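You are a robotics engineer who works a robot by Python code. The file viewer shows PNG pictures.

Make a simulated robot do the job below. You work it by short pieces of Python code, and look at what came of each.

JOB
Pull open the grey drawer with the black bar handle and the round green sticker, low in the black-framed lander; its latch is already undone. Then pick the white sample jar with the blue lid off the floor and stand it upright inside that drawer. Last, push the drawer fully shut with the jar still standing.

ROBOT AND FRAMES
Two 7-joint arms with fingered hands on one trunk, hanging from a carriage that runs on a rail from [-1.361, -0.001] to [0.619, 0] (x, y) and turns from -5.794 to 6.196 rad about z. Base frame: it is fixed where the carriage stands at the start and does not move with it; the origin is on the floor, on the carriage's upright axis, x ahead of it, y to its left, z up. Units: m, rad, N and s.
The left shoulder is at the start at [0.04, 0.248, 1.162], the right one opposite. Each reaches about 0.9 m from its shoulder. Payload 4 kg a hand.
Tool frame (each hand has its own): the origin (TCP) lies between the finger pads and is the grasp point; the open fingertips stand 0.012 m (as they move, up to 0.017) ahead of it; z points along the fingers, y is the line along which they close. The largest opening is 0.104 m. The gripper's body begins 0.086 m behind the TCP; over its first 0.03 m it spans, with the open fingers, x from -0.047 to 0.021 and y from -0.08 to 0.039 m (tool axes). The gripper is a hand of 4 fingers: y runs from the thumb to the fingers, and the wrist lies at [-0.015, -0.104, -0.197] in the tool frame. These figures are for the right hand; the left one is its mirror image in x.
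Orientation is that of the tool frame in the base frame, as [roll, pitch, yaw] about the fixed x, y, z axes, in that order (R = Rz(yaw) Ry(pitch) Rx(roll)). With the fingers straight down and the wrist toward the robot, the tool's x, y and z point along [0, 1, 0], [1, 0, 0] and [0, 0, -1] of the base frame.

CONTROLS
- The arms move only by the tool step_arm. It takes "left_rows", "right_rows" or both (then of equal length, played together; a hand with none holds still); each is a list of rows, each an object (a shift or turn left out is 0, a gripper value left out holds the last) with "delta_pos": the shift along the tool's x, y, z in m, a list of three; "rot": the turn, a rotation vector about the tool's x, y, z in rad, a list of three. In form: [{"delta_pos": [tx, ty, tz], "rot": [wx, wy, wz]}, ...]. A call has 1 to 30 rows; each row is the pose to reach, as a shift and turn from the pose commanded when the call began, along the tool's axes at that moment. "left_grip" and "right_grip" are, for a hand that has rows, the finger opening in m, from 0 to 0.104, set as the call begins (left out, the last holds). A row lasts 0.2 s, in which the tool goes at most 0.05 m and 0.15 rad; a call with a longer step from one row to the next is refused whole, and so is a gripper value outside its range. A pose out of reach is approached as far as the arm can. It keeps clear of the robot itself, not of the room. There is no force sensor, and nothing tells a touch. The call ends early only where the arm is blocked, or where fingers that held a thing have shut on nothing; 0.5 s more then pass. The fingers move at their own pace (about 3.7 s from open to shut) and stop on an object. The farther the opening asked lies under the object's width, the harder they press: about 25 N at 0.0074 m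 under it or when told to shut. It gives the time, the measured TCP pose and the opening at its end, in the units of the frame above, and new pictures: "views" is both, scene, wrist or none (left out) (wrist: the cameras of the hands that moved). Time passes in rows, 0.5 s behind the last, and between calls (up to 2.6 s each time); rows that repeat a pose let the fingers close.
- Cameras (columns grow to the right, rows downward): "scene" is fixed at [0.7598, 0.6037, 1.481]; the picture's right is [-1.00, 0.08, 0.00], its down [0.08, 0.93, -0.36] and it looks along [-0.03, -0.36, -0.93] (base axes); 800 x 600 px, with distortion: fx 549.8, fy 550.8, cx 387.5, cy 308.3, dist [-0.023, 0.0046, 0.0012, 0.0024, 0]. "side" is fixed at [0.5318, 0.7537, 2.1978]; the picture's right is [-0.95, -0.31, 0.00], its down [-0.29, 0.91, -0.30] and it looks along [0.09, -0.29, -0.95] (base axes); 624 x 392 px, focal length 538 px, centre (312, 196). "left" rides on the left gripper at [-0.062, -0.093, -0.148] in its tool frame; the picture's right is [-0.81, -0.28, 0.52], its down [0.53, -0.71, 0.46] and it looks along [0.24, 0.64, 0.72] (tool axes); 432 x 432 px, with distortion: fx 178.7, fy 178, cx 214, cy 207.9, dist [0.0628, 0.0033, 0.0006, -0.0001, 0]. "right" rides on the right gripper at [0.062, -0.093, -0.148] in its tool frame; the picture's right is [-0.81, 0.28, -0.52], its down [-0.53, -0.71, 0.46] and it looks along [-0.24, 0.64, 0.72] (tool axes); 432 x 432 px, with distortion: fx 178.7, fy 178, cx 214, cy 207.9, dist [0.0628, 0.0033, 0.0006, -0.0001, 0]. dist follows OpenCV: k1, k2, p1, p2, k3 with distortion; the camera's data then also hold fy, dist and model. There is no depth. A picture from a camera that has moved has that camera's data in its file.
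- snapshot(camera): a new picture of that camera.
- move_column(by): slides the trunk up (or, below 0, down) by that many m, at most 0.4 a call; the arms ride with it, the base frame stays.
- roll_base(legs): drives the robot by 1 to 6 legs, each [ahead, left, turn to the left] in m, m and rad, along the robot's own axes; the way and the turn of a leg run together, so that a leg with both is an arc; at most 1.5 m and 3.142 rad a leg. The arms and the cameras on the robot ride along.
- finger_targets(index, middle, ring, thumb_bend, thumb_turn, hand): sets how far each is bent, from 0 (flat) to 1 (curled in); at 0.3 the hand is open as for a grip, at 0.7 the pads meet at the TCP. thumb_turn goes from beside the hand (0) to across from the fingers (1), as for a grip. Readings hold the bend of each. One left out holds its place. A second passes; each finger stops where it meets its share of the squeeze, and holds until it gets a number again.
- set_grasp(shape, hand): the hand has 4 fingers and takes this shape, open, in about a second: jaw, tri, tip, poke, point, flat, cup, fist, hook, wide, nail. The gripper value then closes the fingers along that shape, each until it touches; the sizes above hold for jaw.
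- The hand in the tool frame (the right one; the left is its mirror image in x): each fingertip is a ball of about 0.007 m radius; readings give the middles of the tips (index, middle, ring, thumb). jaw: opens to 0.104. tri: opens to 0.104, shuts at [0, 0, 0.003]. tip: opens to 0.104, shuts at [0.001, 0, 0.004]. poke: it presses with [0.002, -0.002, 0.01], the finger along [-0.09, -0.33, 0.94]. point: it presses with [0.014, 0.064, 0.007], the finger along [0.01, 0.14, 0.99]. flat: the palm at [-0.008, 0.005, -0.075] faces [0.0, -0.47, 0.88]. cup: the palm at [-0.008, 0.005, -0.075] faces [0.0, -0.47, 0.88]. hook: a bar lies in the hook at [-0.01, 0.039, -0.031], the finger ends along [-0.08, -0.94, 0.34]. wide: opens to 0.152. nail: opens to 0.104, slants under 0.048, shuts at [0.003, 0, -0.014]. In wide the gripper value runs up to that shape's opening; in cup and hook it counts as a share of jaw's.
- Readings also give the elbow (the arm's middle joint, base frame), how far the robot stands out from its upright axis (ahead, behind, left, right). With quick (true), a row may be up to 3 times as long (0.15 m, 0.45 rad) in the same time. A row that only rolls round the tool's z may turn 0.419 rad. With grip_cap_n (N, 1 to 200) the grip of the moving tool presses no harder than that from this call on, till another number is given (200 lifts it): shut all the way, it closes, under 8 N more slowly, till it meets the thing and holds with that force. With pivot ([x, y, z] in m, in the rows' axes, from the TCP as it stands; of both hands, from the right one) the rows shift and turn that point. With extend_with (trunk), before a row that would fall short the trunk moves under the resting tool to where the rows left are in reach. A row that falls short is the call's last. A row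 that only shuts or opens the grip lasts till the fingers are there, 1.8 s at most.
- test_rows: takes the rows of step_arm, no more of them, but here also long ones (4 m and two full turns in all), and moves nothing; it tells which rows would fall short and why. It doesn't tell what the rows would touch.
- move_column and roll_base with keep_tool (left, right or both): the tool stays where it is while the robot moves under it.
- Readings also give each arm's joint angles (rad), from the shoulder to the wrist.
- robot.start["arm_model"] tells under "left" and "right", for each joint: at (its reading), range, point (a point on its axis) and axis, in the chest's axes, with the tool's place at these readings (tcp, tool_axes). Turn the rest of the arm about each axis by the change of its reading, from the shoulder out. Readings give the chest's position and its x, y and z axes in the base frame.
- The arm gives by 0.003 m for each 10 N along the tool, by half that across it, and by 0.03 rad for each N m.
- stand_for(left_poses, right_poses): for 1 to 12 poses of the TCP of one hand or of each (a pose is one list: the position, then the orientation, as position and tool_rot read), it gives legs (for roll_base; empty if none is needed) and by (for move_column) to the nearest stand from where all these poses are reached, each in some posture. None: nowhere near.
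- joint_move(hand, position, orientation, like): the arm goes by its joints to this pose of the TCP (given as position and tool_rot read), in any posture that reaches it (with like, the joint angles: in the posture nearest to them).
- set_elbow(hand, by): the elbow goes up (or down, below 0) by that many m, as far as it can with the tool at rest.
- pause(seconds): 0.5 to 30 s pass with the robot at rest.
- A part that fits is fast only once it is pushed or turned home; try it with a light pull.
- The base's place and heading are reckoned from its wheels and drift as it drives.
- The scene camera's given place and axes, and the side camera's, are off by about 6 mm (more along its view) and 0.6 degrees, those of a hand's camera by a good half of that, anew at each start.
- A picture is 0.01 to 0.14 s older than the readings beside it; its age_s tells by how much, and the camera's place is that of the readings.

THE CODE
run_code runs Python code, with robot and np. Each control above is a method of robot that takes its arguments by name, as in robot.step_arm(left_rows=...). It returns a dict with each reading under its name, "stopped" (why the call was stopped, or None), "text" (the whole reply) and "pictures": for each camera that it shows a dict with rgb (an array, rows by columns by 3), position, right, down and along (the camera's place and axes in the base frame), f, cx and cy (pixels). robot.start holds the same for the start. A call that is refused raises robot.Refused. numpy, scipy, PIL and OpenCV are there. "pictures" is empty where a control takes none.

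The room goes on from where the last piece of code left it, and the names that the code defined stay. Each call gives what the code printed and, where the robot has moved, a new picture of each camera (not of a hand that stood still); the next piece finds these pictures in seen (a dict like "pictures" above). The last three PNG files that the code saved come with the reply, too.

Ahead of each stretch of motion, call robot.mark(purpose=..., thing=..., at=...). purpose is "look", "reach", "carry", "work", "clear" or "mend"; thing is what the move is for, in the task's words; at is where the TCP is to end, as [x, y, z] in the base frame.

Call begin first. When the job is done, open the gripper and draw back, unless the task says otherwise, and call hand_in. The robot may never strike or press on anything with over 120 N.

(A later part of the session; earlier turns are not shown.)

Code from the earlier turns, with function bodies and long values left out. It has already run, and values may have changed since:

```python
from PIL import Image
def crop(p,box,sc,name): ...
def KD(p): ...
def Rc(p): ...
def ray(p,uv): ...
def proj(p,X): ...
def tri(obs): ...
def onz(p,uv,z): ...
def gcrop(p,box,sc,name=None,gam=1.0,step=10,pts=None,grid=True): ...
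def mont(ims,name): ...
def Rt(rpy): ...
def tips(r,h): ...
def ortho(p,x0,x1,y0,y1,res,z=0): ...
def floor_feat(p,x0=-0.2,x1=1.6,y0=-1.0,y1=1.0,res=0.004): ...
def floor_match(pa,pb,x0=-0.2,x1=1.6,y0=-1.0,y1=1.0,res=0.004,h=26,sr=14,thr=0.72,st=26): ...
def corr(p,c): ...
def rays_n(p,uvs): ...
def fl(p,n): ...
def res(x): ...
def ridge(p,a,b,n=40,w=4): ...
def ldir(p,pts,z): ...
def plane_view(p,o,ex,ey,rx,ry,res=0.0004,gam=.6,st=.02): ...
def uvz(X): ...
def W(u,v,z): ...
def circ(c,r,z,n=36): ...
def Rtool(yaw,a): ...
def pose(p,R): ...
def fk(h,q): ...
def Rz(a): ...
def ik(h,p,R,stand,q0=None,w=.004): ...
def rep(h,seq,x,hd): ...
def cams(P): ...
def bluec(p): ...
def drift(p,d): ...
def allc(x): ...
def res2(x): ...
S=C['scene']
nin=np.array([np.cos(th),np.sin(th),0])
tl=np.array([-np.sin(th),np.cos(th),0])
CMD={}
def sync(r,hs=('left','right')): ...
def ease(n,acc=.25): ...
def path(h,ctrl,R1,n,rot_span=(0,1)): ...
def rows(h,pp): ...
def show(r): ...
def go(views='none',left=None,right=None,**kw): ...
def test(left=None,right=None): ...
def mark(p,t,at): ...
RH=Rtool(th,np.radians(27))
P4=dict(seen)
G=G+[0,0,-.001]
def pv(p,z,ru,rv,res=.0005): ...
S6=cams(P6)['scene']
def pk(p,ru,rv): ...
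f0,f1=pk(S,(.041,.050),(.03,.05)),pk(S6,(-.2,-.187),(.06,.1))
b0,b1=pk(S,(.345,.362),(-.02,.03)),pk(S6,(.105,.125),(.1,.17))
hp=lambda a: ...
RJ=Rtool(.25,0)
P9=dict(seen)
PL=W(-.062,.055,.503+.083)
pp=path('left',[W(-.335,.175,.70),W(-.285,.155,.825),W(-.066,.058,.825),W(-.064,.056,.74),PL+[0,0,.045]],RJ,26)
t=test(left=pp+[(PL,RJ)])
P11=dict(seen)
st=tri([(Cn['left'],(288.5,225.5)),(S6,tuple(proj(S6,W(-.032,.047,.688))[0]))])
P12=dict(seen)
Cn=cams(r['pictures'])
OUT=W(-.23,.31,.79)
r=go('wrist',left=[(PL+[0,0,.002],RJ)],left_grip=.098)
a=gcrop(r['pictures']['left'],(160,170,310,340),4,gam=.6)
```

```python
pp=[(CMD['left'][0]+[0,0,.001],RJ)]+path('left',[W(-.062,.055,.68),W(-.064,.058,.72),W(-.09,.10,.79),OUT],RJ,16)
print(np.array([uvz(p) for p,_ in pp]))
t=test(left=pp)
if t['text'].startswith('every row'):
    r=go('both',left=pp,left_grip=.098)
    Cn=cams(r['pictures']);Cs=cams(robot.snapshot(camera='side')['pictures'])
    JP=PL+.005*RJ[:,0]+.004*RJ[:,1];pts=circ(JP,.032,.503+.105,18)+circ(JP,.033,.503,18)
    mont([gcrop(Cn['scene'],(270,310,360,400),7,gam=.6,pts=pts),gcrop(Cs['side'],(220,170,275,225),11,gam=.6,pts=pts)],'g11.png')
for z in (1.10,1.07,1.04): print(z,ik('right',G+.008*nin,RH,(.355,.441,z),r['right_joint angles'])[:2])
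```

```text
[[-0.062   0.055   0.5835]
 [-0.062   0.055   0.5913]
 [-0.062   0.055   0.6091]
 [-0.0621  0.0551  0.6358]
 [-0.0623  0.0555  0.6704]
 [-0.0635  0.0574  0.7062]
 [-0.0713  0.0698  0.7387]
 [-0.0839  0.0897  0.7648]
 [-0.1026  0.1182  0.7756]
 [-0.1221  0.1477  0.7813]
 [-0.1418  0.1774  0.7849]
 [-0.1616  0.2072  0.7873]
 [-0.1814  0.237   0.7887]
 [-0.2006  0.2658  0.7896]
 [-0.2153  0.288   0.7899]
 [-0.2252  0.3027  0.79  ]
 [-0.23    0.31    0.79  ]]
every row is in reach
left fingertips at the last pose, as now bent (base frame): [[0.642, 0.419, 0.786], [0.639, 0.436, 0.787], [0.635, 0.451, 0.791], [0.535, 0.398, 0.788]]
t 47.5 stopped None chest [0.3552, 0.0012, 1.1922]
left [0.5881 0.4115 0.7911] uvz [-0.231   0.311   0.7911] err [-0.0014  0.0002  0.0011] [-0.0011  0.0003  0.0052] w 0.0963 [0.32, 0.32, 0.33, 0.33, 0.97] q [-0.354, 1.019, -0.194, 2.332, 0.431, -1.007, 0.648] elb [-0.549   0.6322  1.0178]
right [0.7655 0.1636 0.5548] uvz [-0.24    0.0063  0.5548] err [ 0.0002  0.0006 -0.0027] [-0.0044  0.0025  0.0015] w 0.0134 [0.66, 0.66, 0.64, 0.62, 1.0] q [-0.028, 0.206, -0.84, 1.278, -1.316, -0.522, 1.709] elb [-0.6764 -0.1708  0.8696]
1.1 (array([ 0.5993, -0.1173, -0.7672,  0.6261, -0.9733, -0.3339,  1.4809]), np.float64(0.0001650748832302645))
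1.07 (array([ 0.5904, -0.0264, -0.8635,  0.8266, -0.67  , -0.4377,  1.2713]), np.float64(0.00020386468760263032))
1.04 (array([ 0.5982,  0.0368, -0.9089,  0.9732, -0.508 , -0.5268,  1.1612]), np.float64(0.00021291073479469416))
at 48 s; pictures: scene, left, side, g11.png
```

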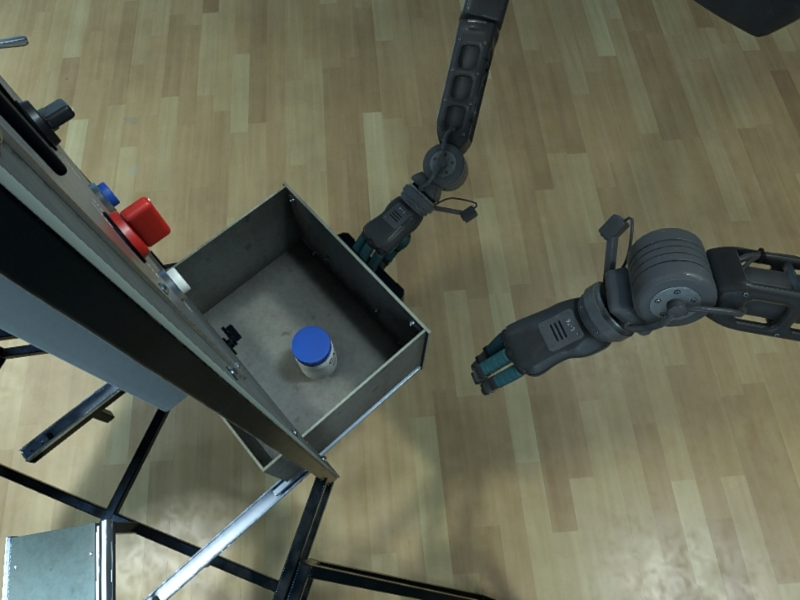

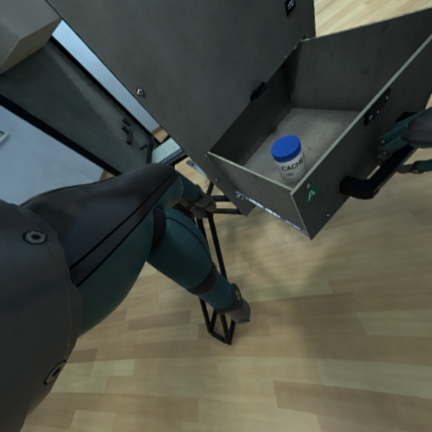

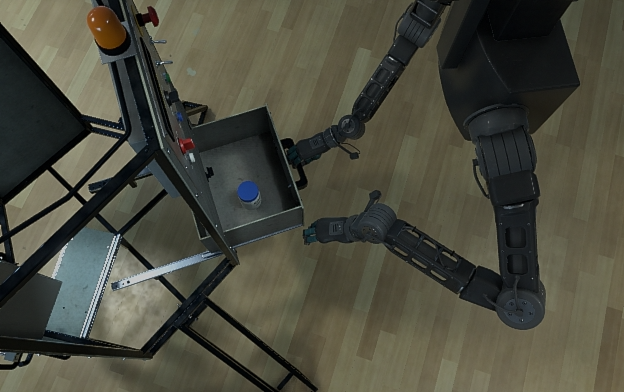

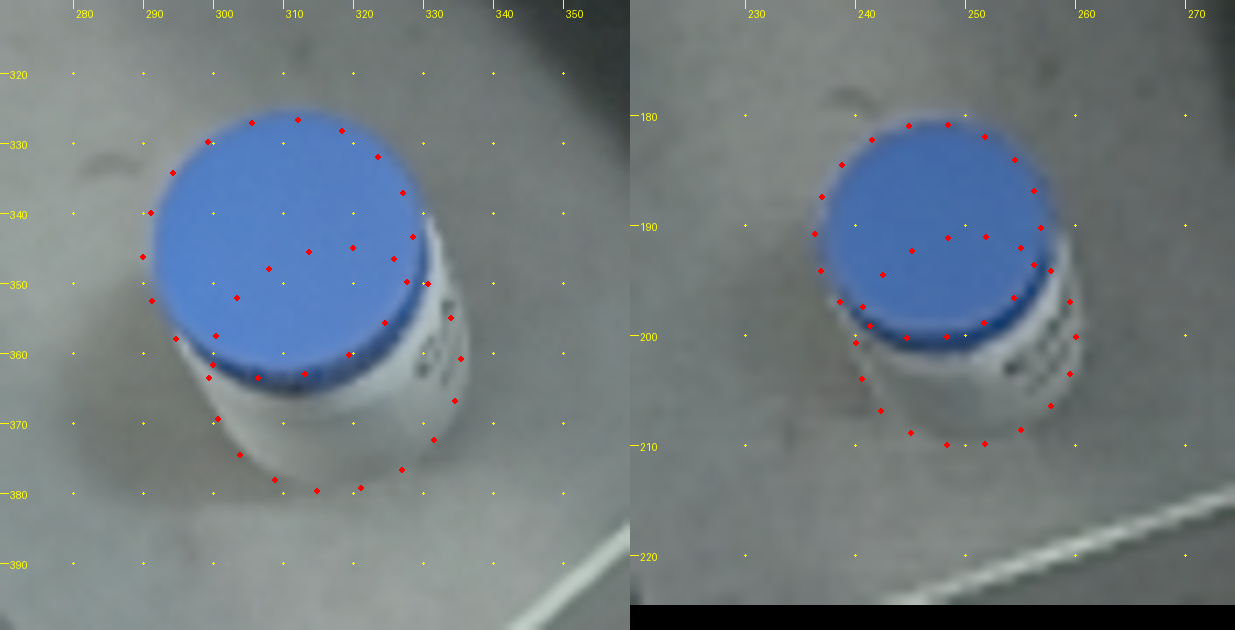

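```python
END=G+.003*nin
mark('work','grey drawer: push shut',END)
r=robot.move_column(by=-0.14,keep_tool='right');sync(r,['left']);show(r)
pp=path('right',[END],RH,24)
t=test(right=pp)
if t['text'].startswith('every row') and not r['stopped']:
    r=go('both',right=pp)
    print(r['right_fingertips'],uvz(tips(r,'right')))
    Cn=cams(r['pictures'])
    print('rear',pk(Cn['scene'],(.343,.362),(-.02,.03)),b0,'front',pk(Cn['scene'],(.041,.050),(.03,.05)),f0)
    mont([gcrop(P4['right'],(0,0,360,330),2,gam=.6,grid=False),gcrop(Cn['right'],(0,0,360,330),2,gam=.6,grid=False)],'g12.png')
    mont([plane_view(p,W(0,0,.688),-tl,-nin,(-.22,.06),(-.38,.02),.0004) for p in (S,Cn['scene'])],'g13.png')
```

```text
t 50.3 stopped None chest [0.355, 0.0003, 1.051]
left [0.5889 0.4116 0.6515] uvz [-0.2303  0.3106  0.6515] err [0. 0. 0.] [0. 0. 0.] w 0.0963 [0.32, 0.32, 0.33, 0.33, 0.97] q [-0.353, 1.021, -0.194, 2.332, 0.433, -1.009, 0.648] elb [-0.5467  0.6348  0.8762]
right [0.7654 0.1635 0.5548] uvz [-0.2401  0.0063  0.5548] err [ 0.0001  0.0005 -0.0027] [-0.0056  0.0041  0.0015] w 0.0134 [0.66, 0.66, 0.64, 0.62, 1.0] q [-0.077, 0.367, -0.84, 1.829, -0.766, -0.744, 1.131] elb [-0.7022 -0.2177  0.7404]
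every row is in reach
right fingertips at the last pose, as now bent (base frame): [[0.966, 0.321, 0.559], [0.975, 0.309, 0.561], [0.986, 0.297, 0.565], [0.948, 0.302, 0.548]]
t 55.5 stopped None chest [0.3545, 0.0006, 1.0518]
left [0.5851 0.4097 0.6516] uvz [-0.2345  0.3114  0.6516] err [-0.0038 -0.0019  0.0001] [-0.0019 -0.0005  0.    ] w 0.0963 [0.32, 0.32, 0.33, 0.33, 0.97] q [-0.353, 1.019, -0.195, 2.33, 0.431, -1.007, 0.646] elb [-0.5467  0.6348  0.8762]
right [0.9549 0.3051 0.551 ] uvz [-0.0036  0.0042  0.551 ] err [-0.0037 -0.0051 -0.0065] [-0.009   0.0052  0.0025] w 0.0115 [0.7, 0.7, 0.69, 0.62, 1.0] q [0.531, -0.003, -0.798, 0.951, -0.579, -0.475, 1.098] elb [-0.4926 -0.1401  0.7824]
[[0.0075, 0.0077, 0.0026], [-0.011, 0.0088, 0.0013], [-0.0279, 0.0098, 0.0006], [0.0011, -0.0155, 0.0017]] [[ 0.0045  0.0117  0.5521]
 [ 0.0049 -0.0068  0.5538]
 [ 0.0055 -0.0237  0.5549]
 [-0.0167  0.0052  0.5426]]
code19:8: RuntimeWarning: invalid value encountered in scalar divide
  a,us,vs=pv(p,.688,ru,rv,.0002);v=a.mean(0);w=(v-(v.max()+max(v[0],v[-1]))/2).clip(0);return w@us/w.sum()
rear 0.3460138122484599 0.35375966105155543 front nan 0.04238521185086954
at 56 s; pictures: scene, right, left, side, g12.png, g13.png
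```

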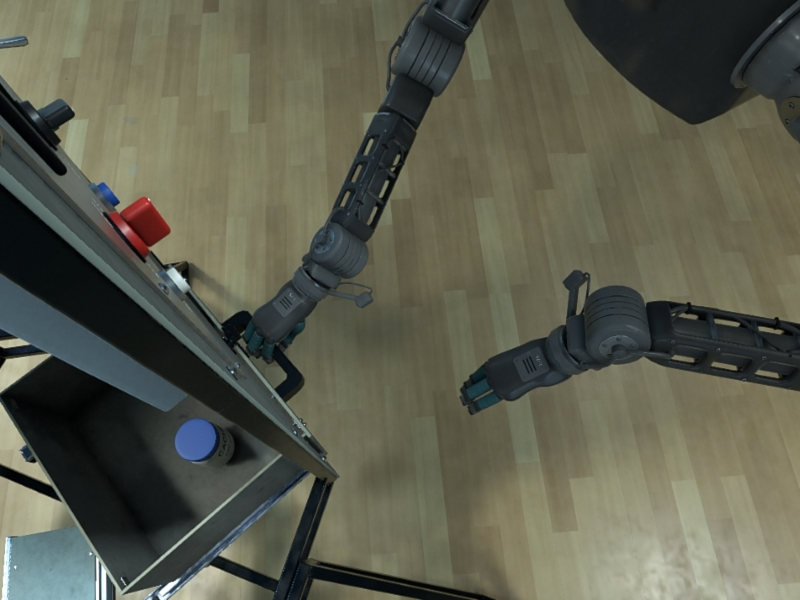

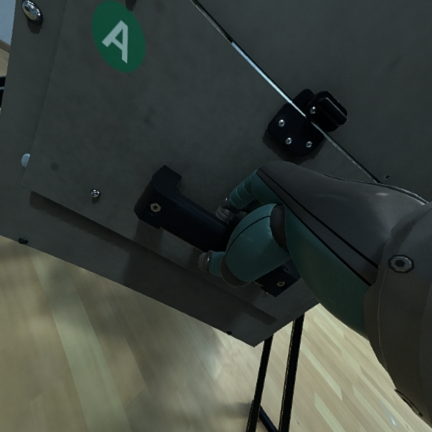

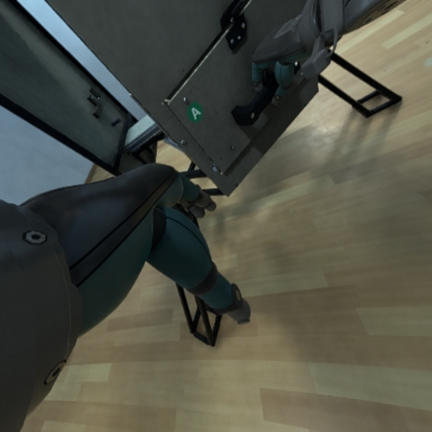

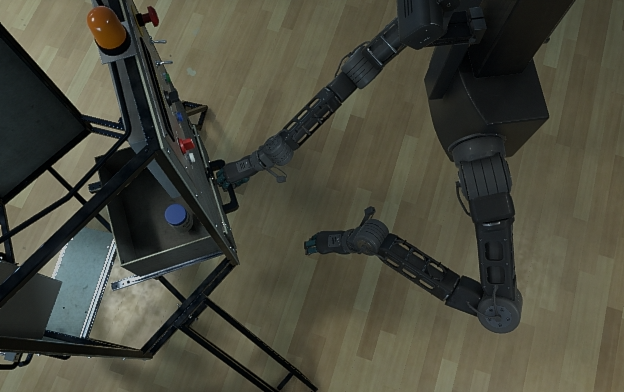

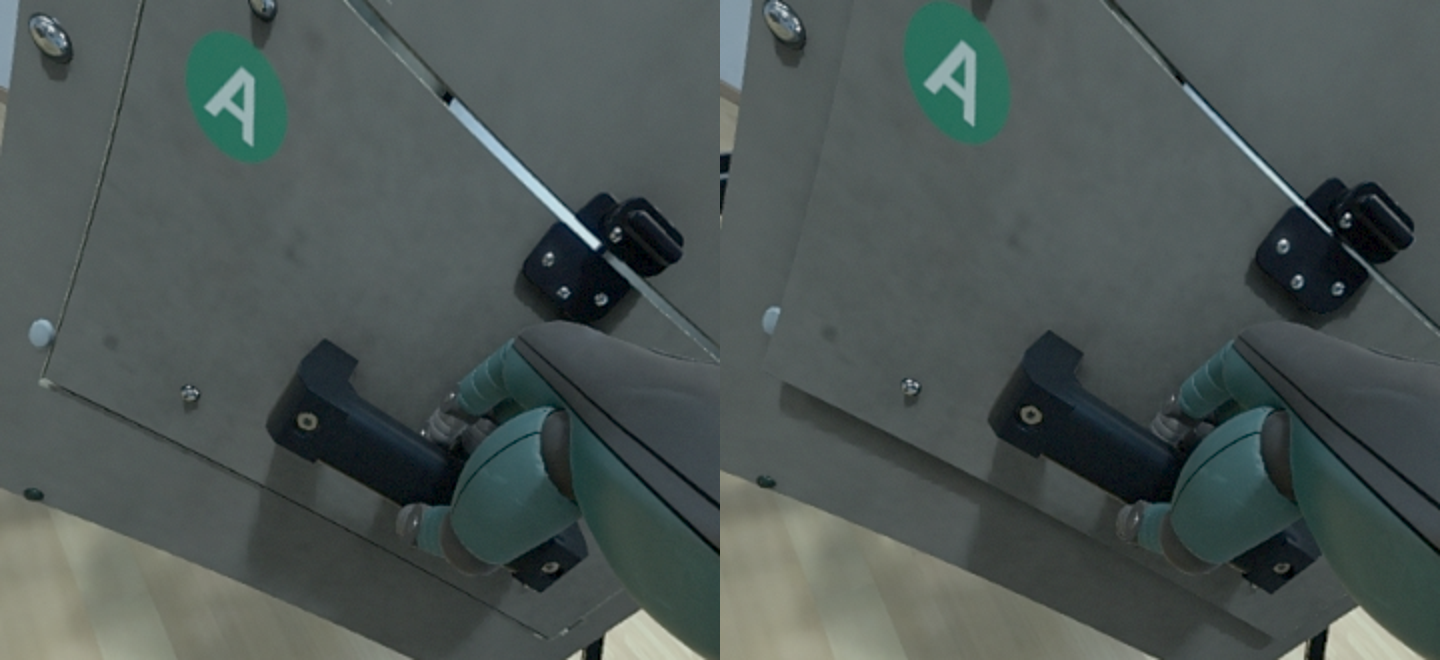

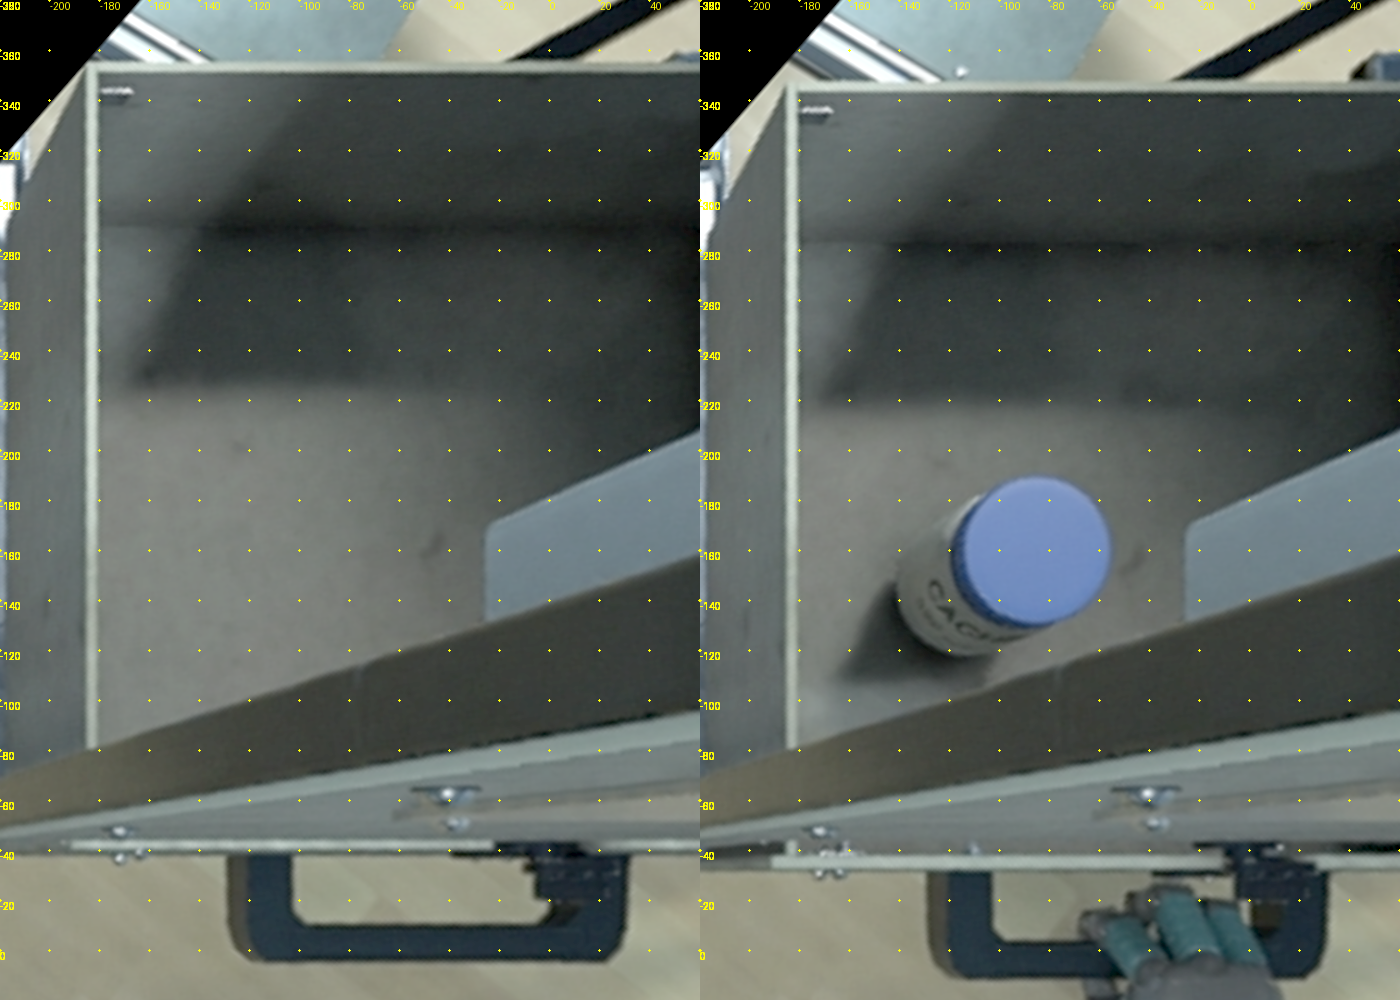

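```python
P13=dict(seen);r13=r
sn={k:robot.snapshot(camera=k) for k in ('scene','right','left')}
Cn=cams({k:v['pictures'][k] for k,v in sn.items()})
print(sn['left']['text'])
print('rear',pk(cams(P13)['scene'],(.340,.362),(-.02,.03)),pk(Cn['scene'],(.340,.362),(-.02,.03)),b0)
mont([gcrop(P4['right'],(240,70,370,180),6,gam=.5,grid=False),gcrop(Cn['right'],(240,70,370,180),6,gam=.5,grid=False)],'g14.png')
gcrop(Cn['left'],(140,0,350,210),6,'g15.png',gam=.5,grid=False)
mont([gcrop(P4['right'],(150,170,290,300),6,gam=.5),gcrop(Cn['right'],(150,170,290,300),6,gam=.5)],'g16.png')
```

```text
taken
rear 0.34601095890677996 0.34601736210369494 0.35375966105155543
at 56 s; pictures: g14.png, g15.png, g16.png
```

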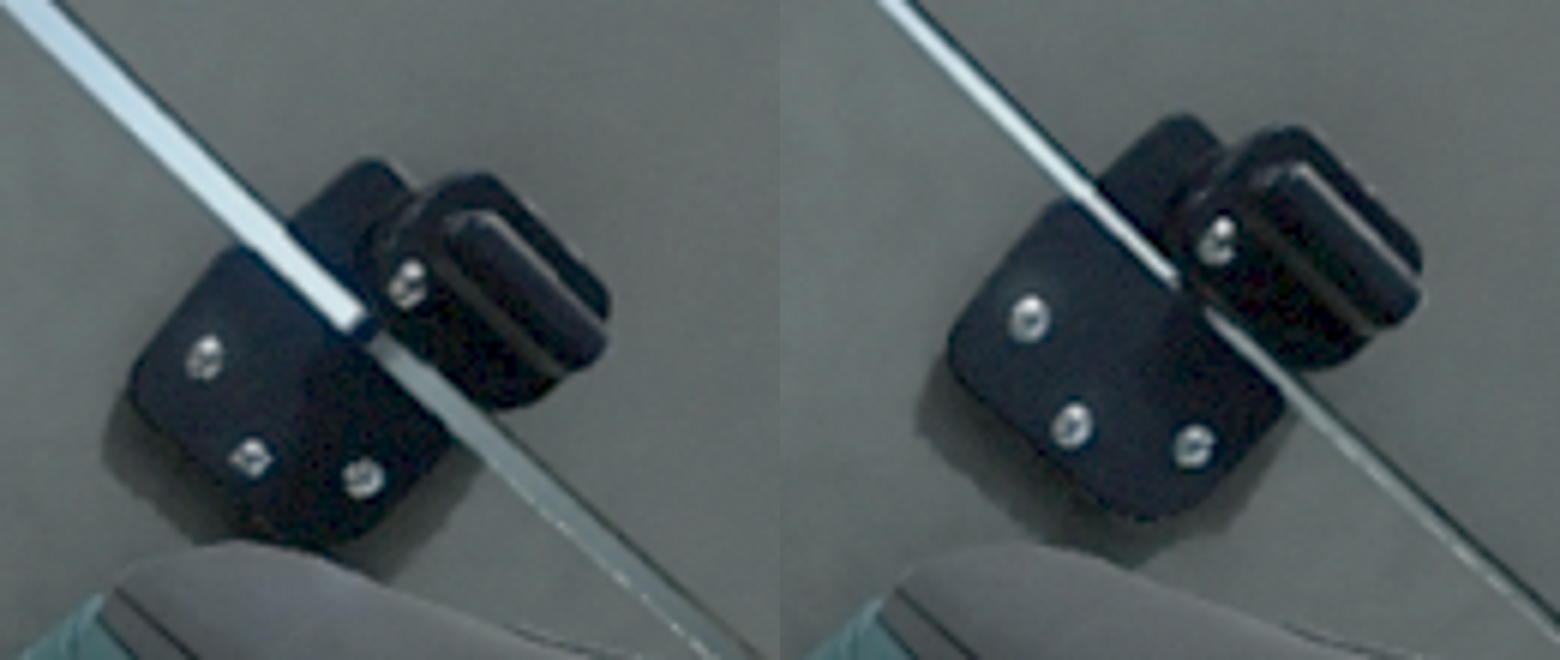

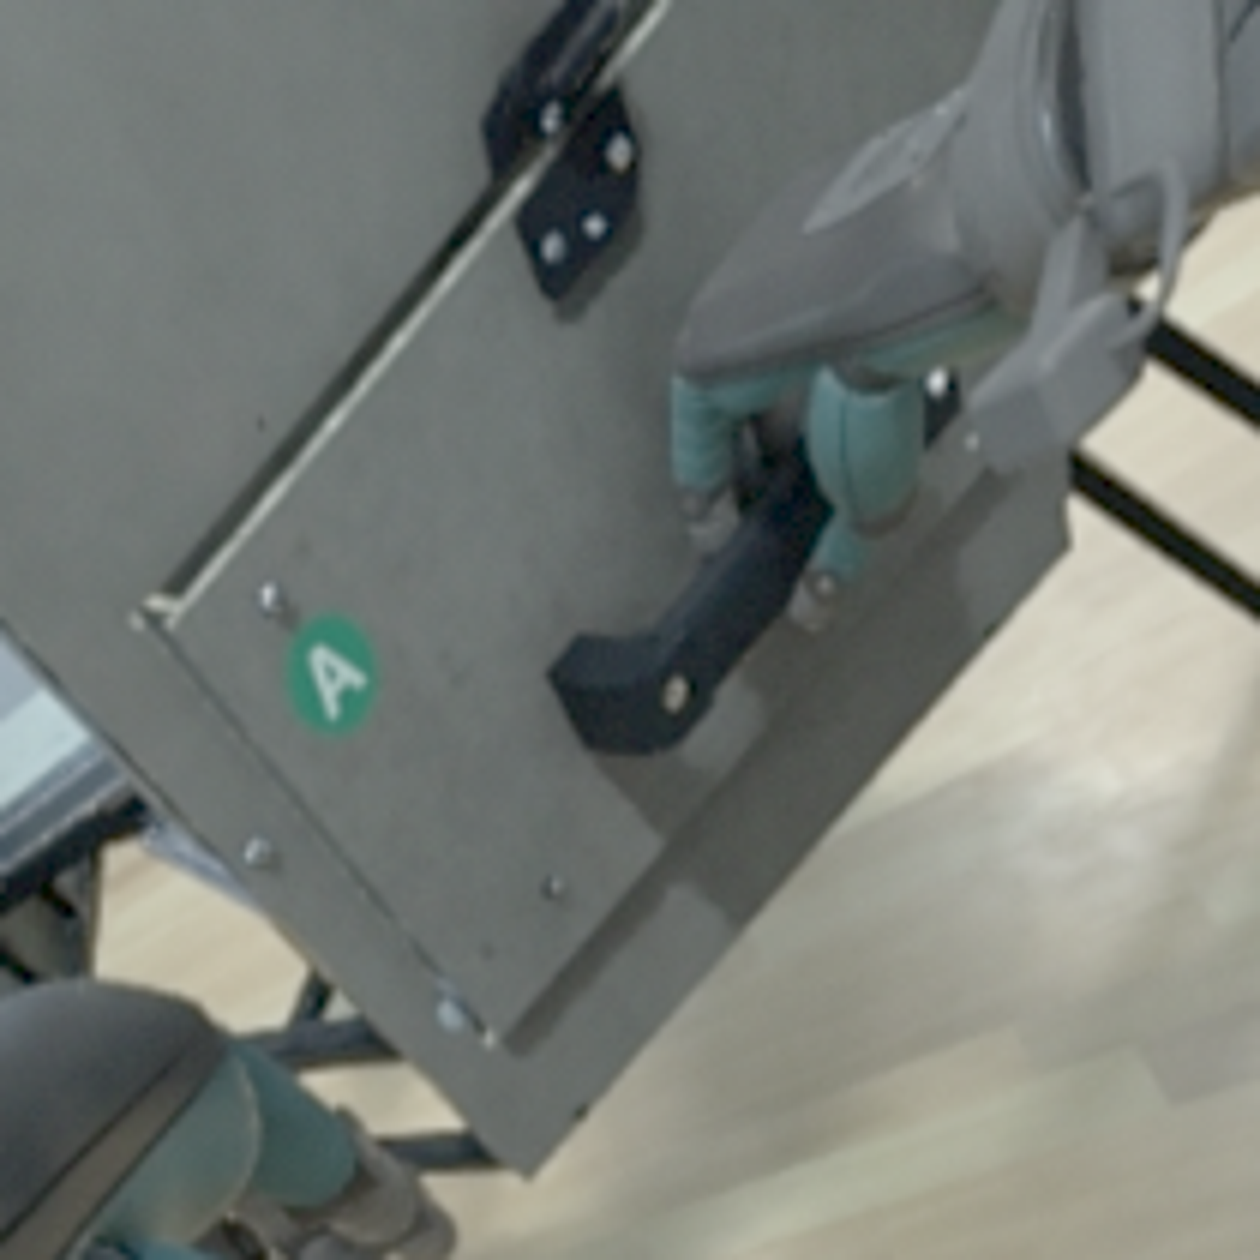

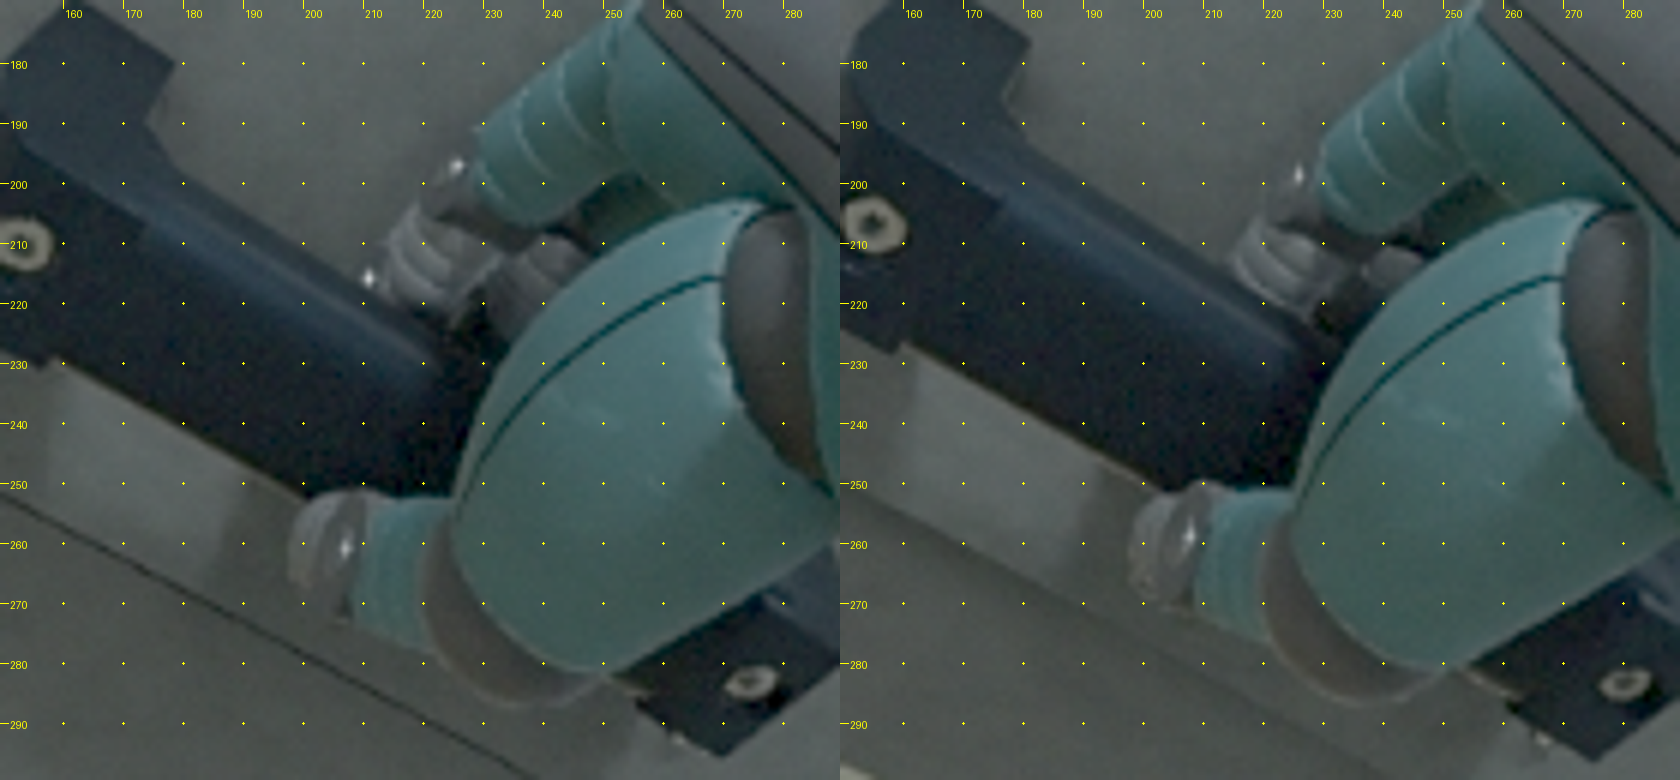

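```python
END=W(.005,.006,.570)
mark('work','grey drawer: press fully shut',END)
pp=[(W(u,.006,z),RH) for u,z in [(-.003,.557),(-.007,.558),(-.008,.563),(-.008,.568),(-.007,.570),(-.005,.570),(-.003,.570),(-.001,.570),(.001,.570),(.003,.570),(.005,.570)]]
r=go('both',right=pp,right_grip=.024)
print(r['right_fingertips'],uvz(tips(r,'right')))
Cn=cams(r['pictures'])
print('rear',pk(Cn['scene'],(.338,.364),(-.02,.03)),b0)
mont([gcrop(P4['right'],(0,0,360,330),2,gam=.6,grid=False),gcrop(Cn['right'],(0,0,360,330),2,gam=.6,grid=False)],'g17.png')
mont([plane_view(p,W(0,0,.688),-tl,-nin,(-.22,.06),(-.38,.02),.0004) for p in (S,Cn['scene'])],'g18.png')
```

```text
t 58.2 stopped None chest [0.3547, -0.0014, 1.0518]
left [0.5879 0.4103 0.6506] uvz [-0.2319  0.3102  0.6506] err [-0.001  -0.0013 -0.0009] [-0.0016 -0.0017  0.    ] w 0.0963 [0.32, 0.32, 0.33, 0.33, 0.97] q [-0.353, 1.019, -0.195, 2.33, 0.431, -1.007, 0.646] elb [-0.5467  0.6348  0.8762]
right [0.9571 0.31   0.5693] uvz [0.0011 0.0068 0.5693] err [-0.0035 -0.0017 -0.0007] [-0.003   0.0023  0.0005] w 0.0241 [0.61, 0.61, 0.61, 0.61, 1.0] q [0.538, 0.007, -0.799, 1.004, -0.522, -0.513, 1.047] elb [-0.4928 -0.1446  0.7848]
[[0.0055, 0.0184, 0.0047], [-0.0112, 0.0187, 0.0042], [-0.0273, 0.0205, 0.0004], [0.0001, -0.0212, 0.0034]] [[ 0.0197  0.0123  0.5734]
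 [ 0.0197 -0.0044  0.574 ]
 [ 0.0196 -0.0205  0.5782]
 [-0.0162  0.0069  0.5567]]
rear 0.3535964902679046 0.35375966105155543
at 58 s; pictures: scene, right, side, g17.png, g18.png
```

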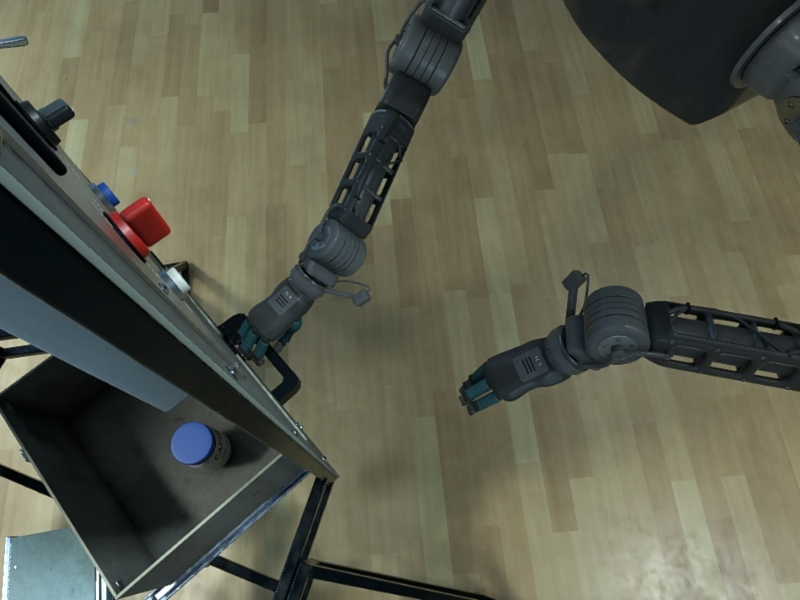

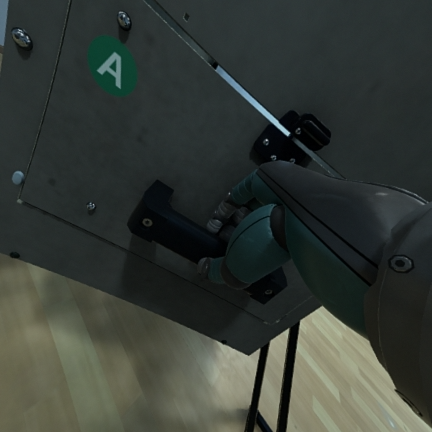

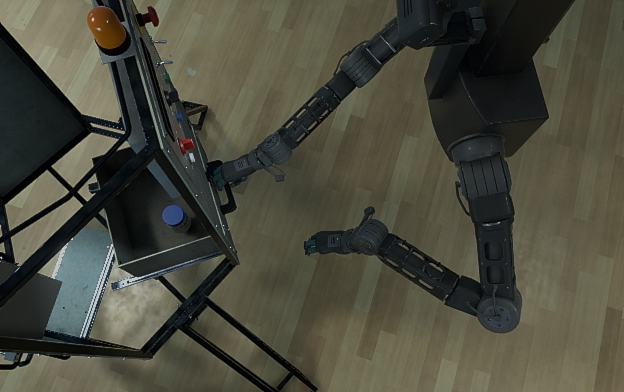

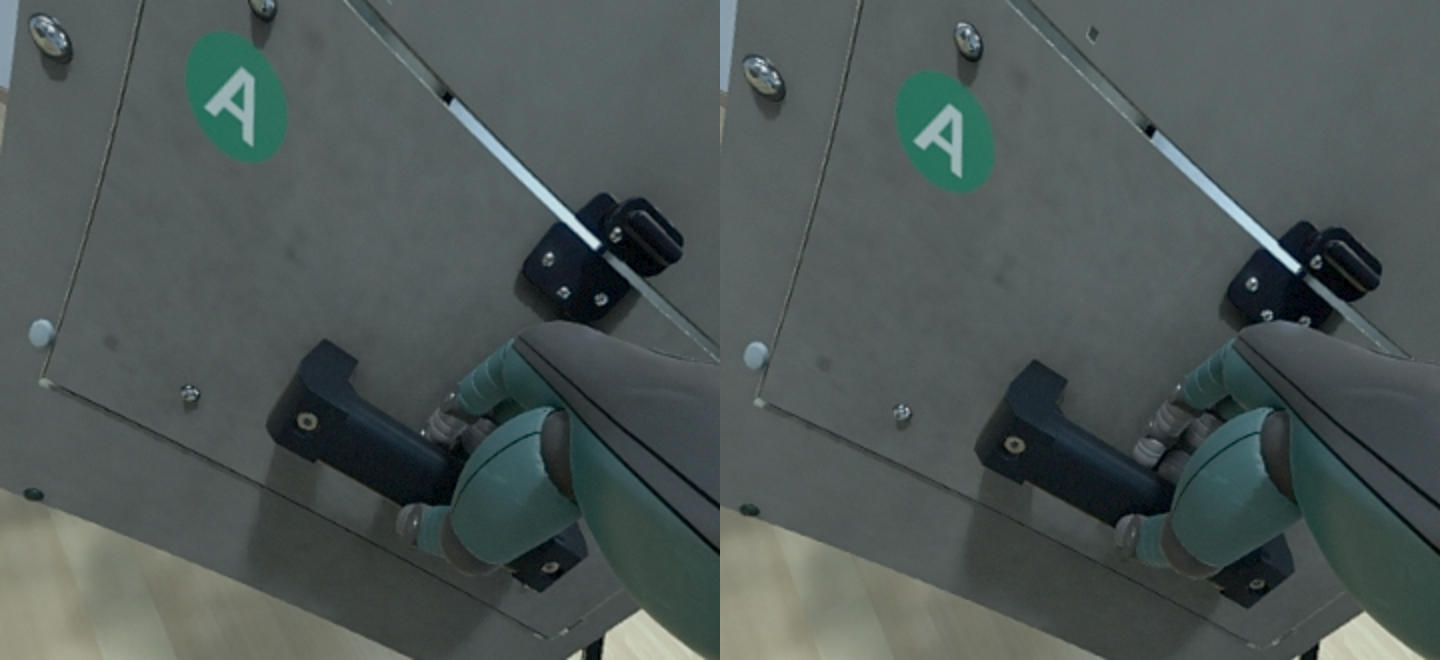

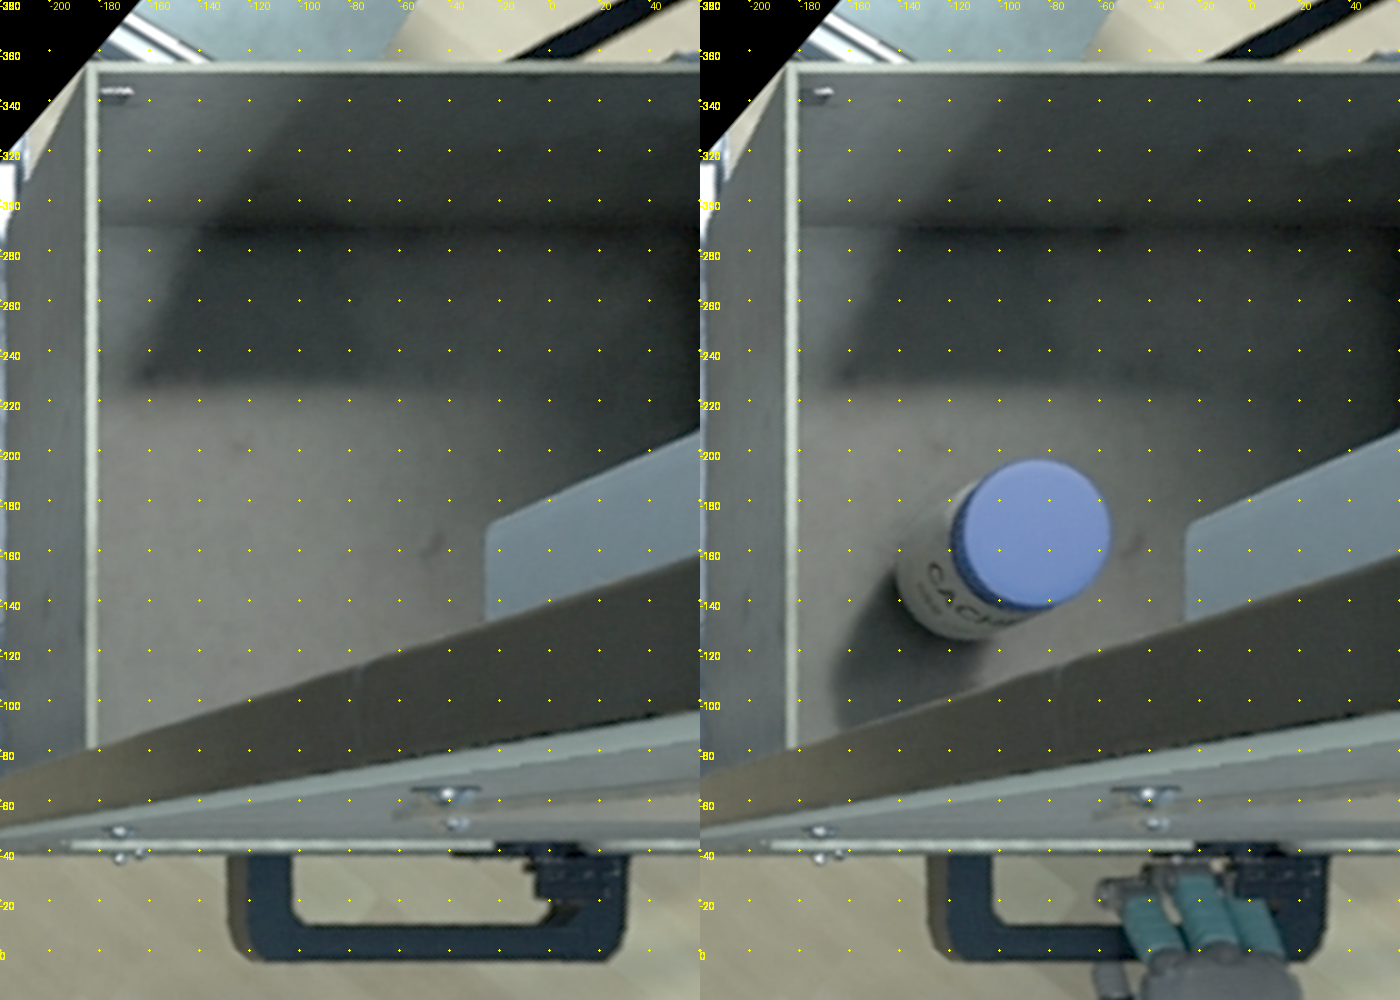

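```python
BK=W(-.2,.0,.66)
mark('clear','black bar handle of the grey drawer',BK)
pp=path('right',[W(-.006,.006,.592),W(-.028,.006,.635),BK],RH,14)
print(np.array([uvz(p) for p,_ in pp])[:6])
r=go('both',right=pp,right_grip=.09)
Cn=cams(r['pictures']);Cs=cams(robot.snapshot(camera='side')['pictures'])
print('rear',pk(Cn['scene'],(.338,.364),(-.02,.03)),pk(S,(.338,.364),(-.02,.03)))
JF=JP+.2375*nin;pts=circ(JF,.032,.607,18)+circ(JF,.033,.502,18)
mont([gcrop(Cn['scene'],(155,400,250,490),7,gam=.6,pts=pts),gcrop(Cs['side'],(148,190,205,245),11,gam=.6,pts=pts)],'g19.png')
Image.fromarray((np.abs(Cn['scene']['rgb'].astype(int)-S['rgb'])*3).clip(0,255).astype(np.uint8)).save('g20.png')
```

```text
[[ 0.0025  0.006   0.575 ]
 [-0.0027  0.006   0.5854]
 [-0.0108  0.006   0.6013]
 [-0.0221  0.0059  0.6188]
 [-0.0413  0.0054  0.6279]
 [-0.0615  0.0047  0.6341]]
t 61.4 stopped None chest [0.3554, 0.0004, 1.0523]
left [0.5879 0.4112 0.6504] uvz [-0.2313  0.3109  0.6504] err [-0.001  -0.0004 -0.0011] [-0.0016 -0.0017  0.    ] w 0.0963 [0.32, 0.32, 0.33, 0.33, 0.97] q [-0.353, 1.019, -0.194, 2.332, 0.431, -1.007, 0.646] elb [-0.5467  0.6348  0.8762]
right [0.8001 0.181  0.6589] uvz [-0.2019 -0.0008  0.6589] err [-0.0011 -0.0018 -0.0011] [ 0.0008 -0.0011  0.0005] w 0.0884 [0.36, 0.35, 0.35, 0.36, 0.98] q [0.091, 0.403, -0.843, 2.026, -0.478, -0.958, 0.92] elb [-0.653  -0.2408  0.7481]
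rear 0.3537200972219073 0.35371227096440444
at 61 s; pictures: scene, right, side, g19.png, g20.png
```

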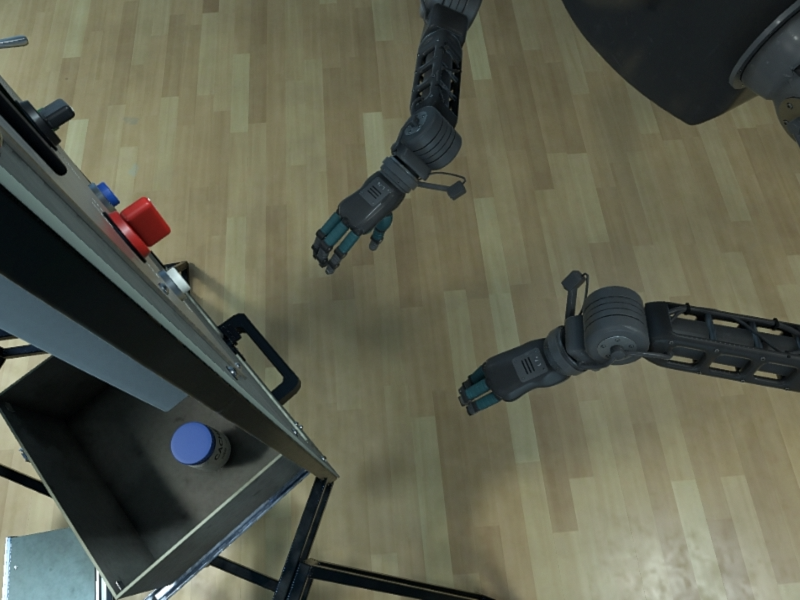

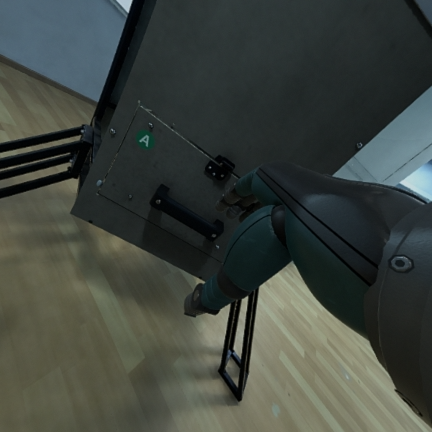

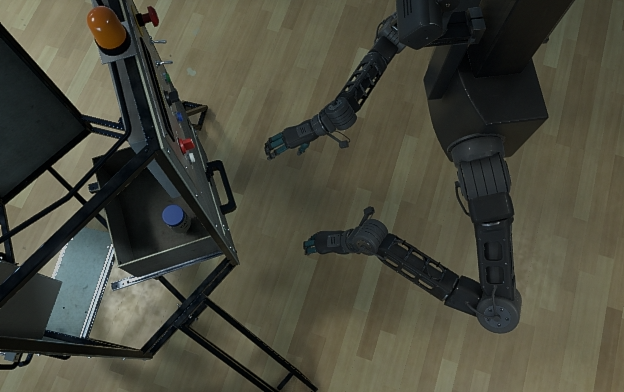

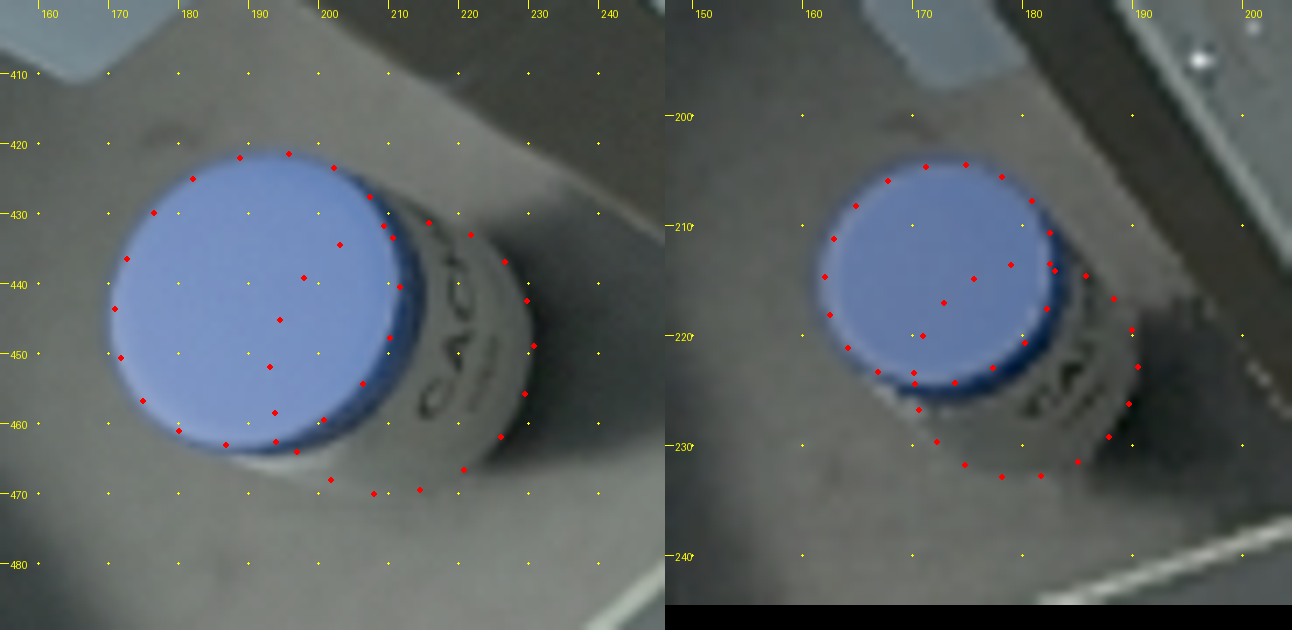

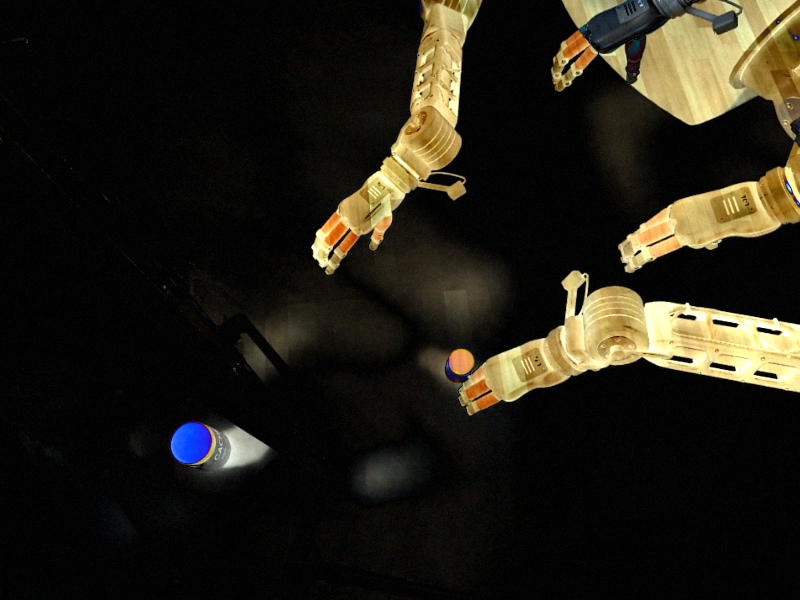

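Request:
hand_in()

```text
Handed in.
```

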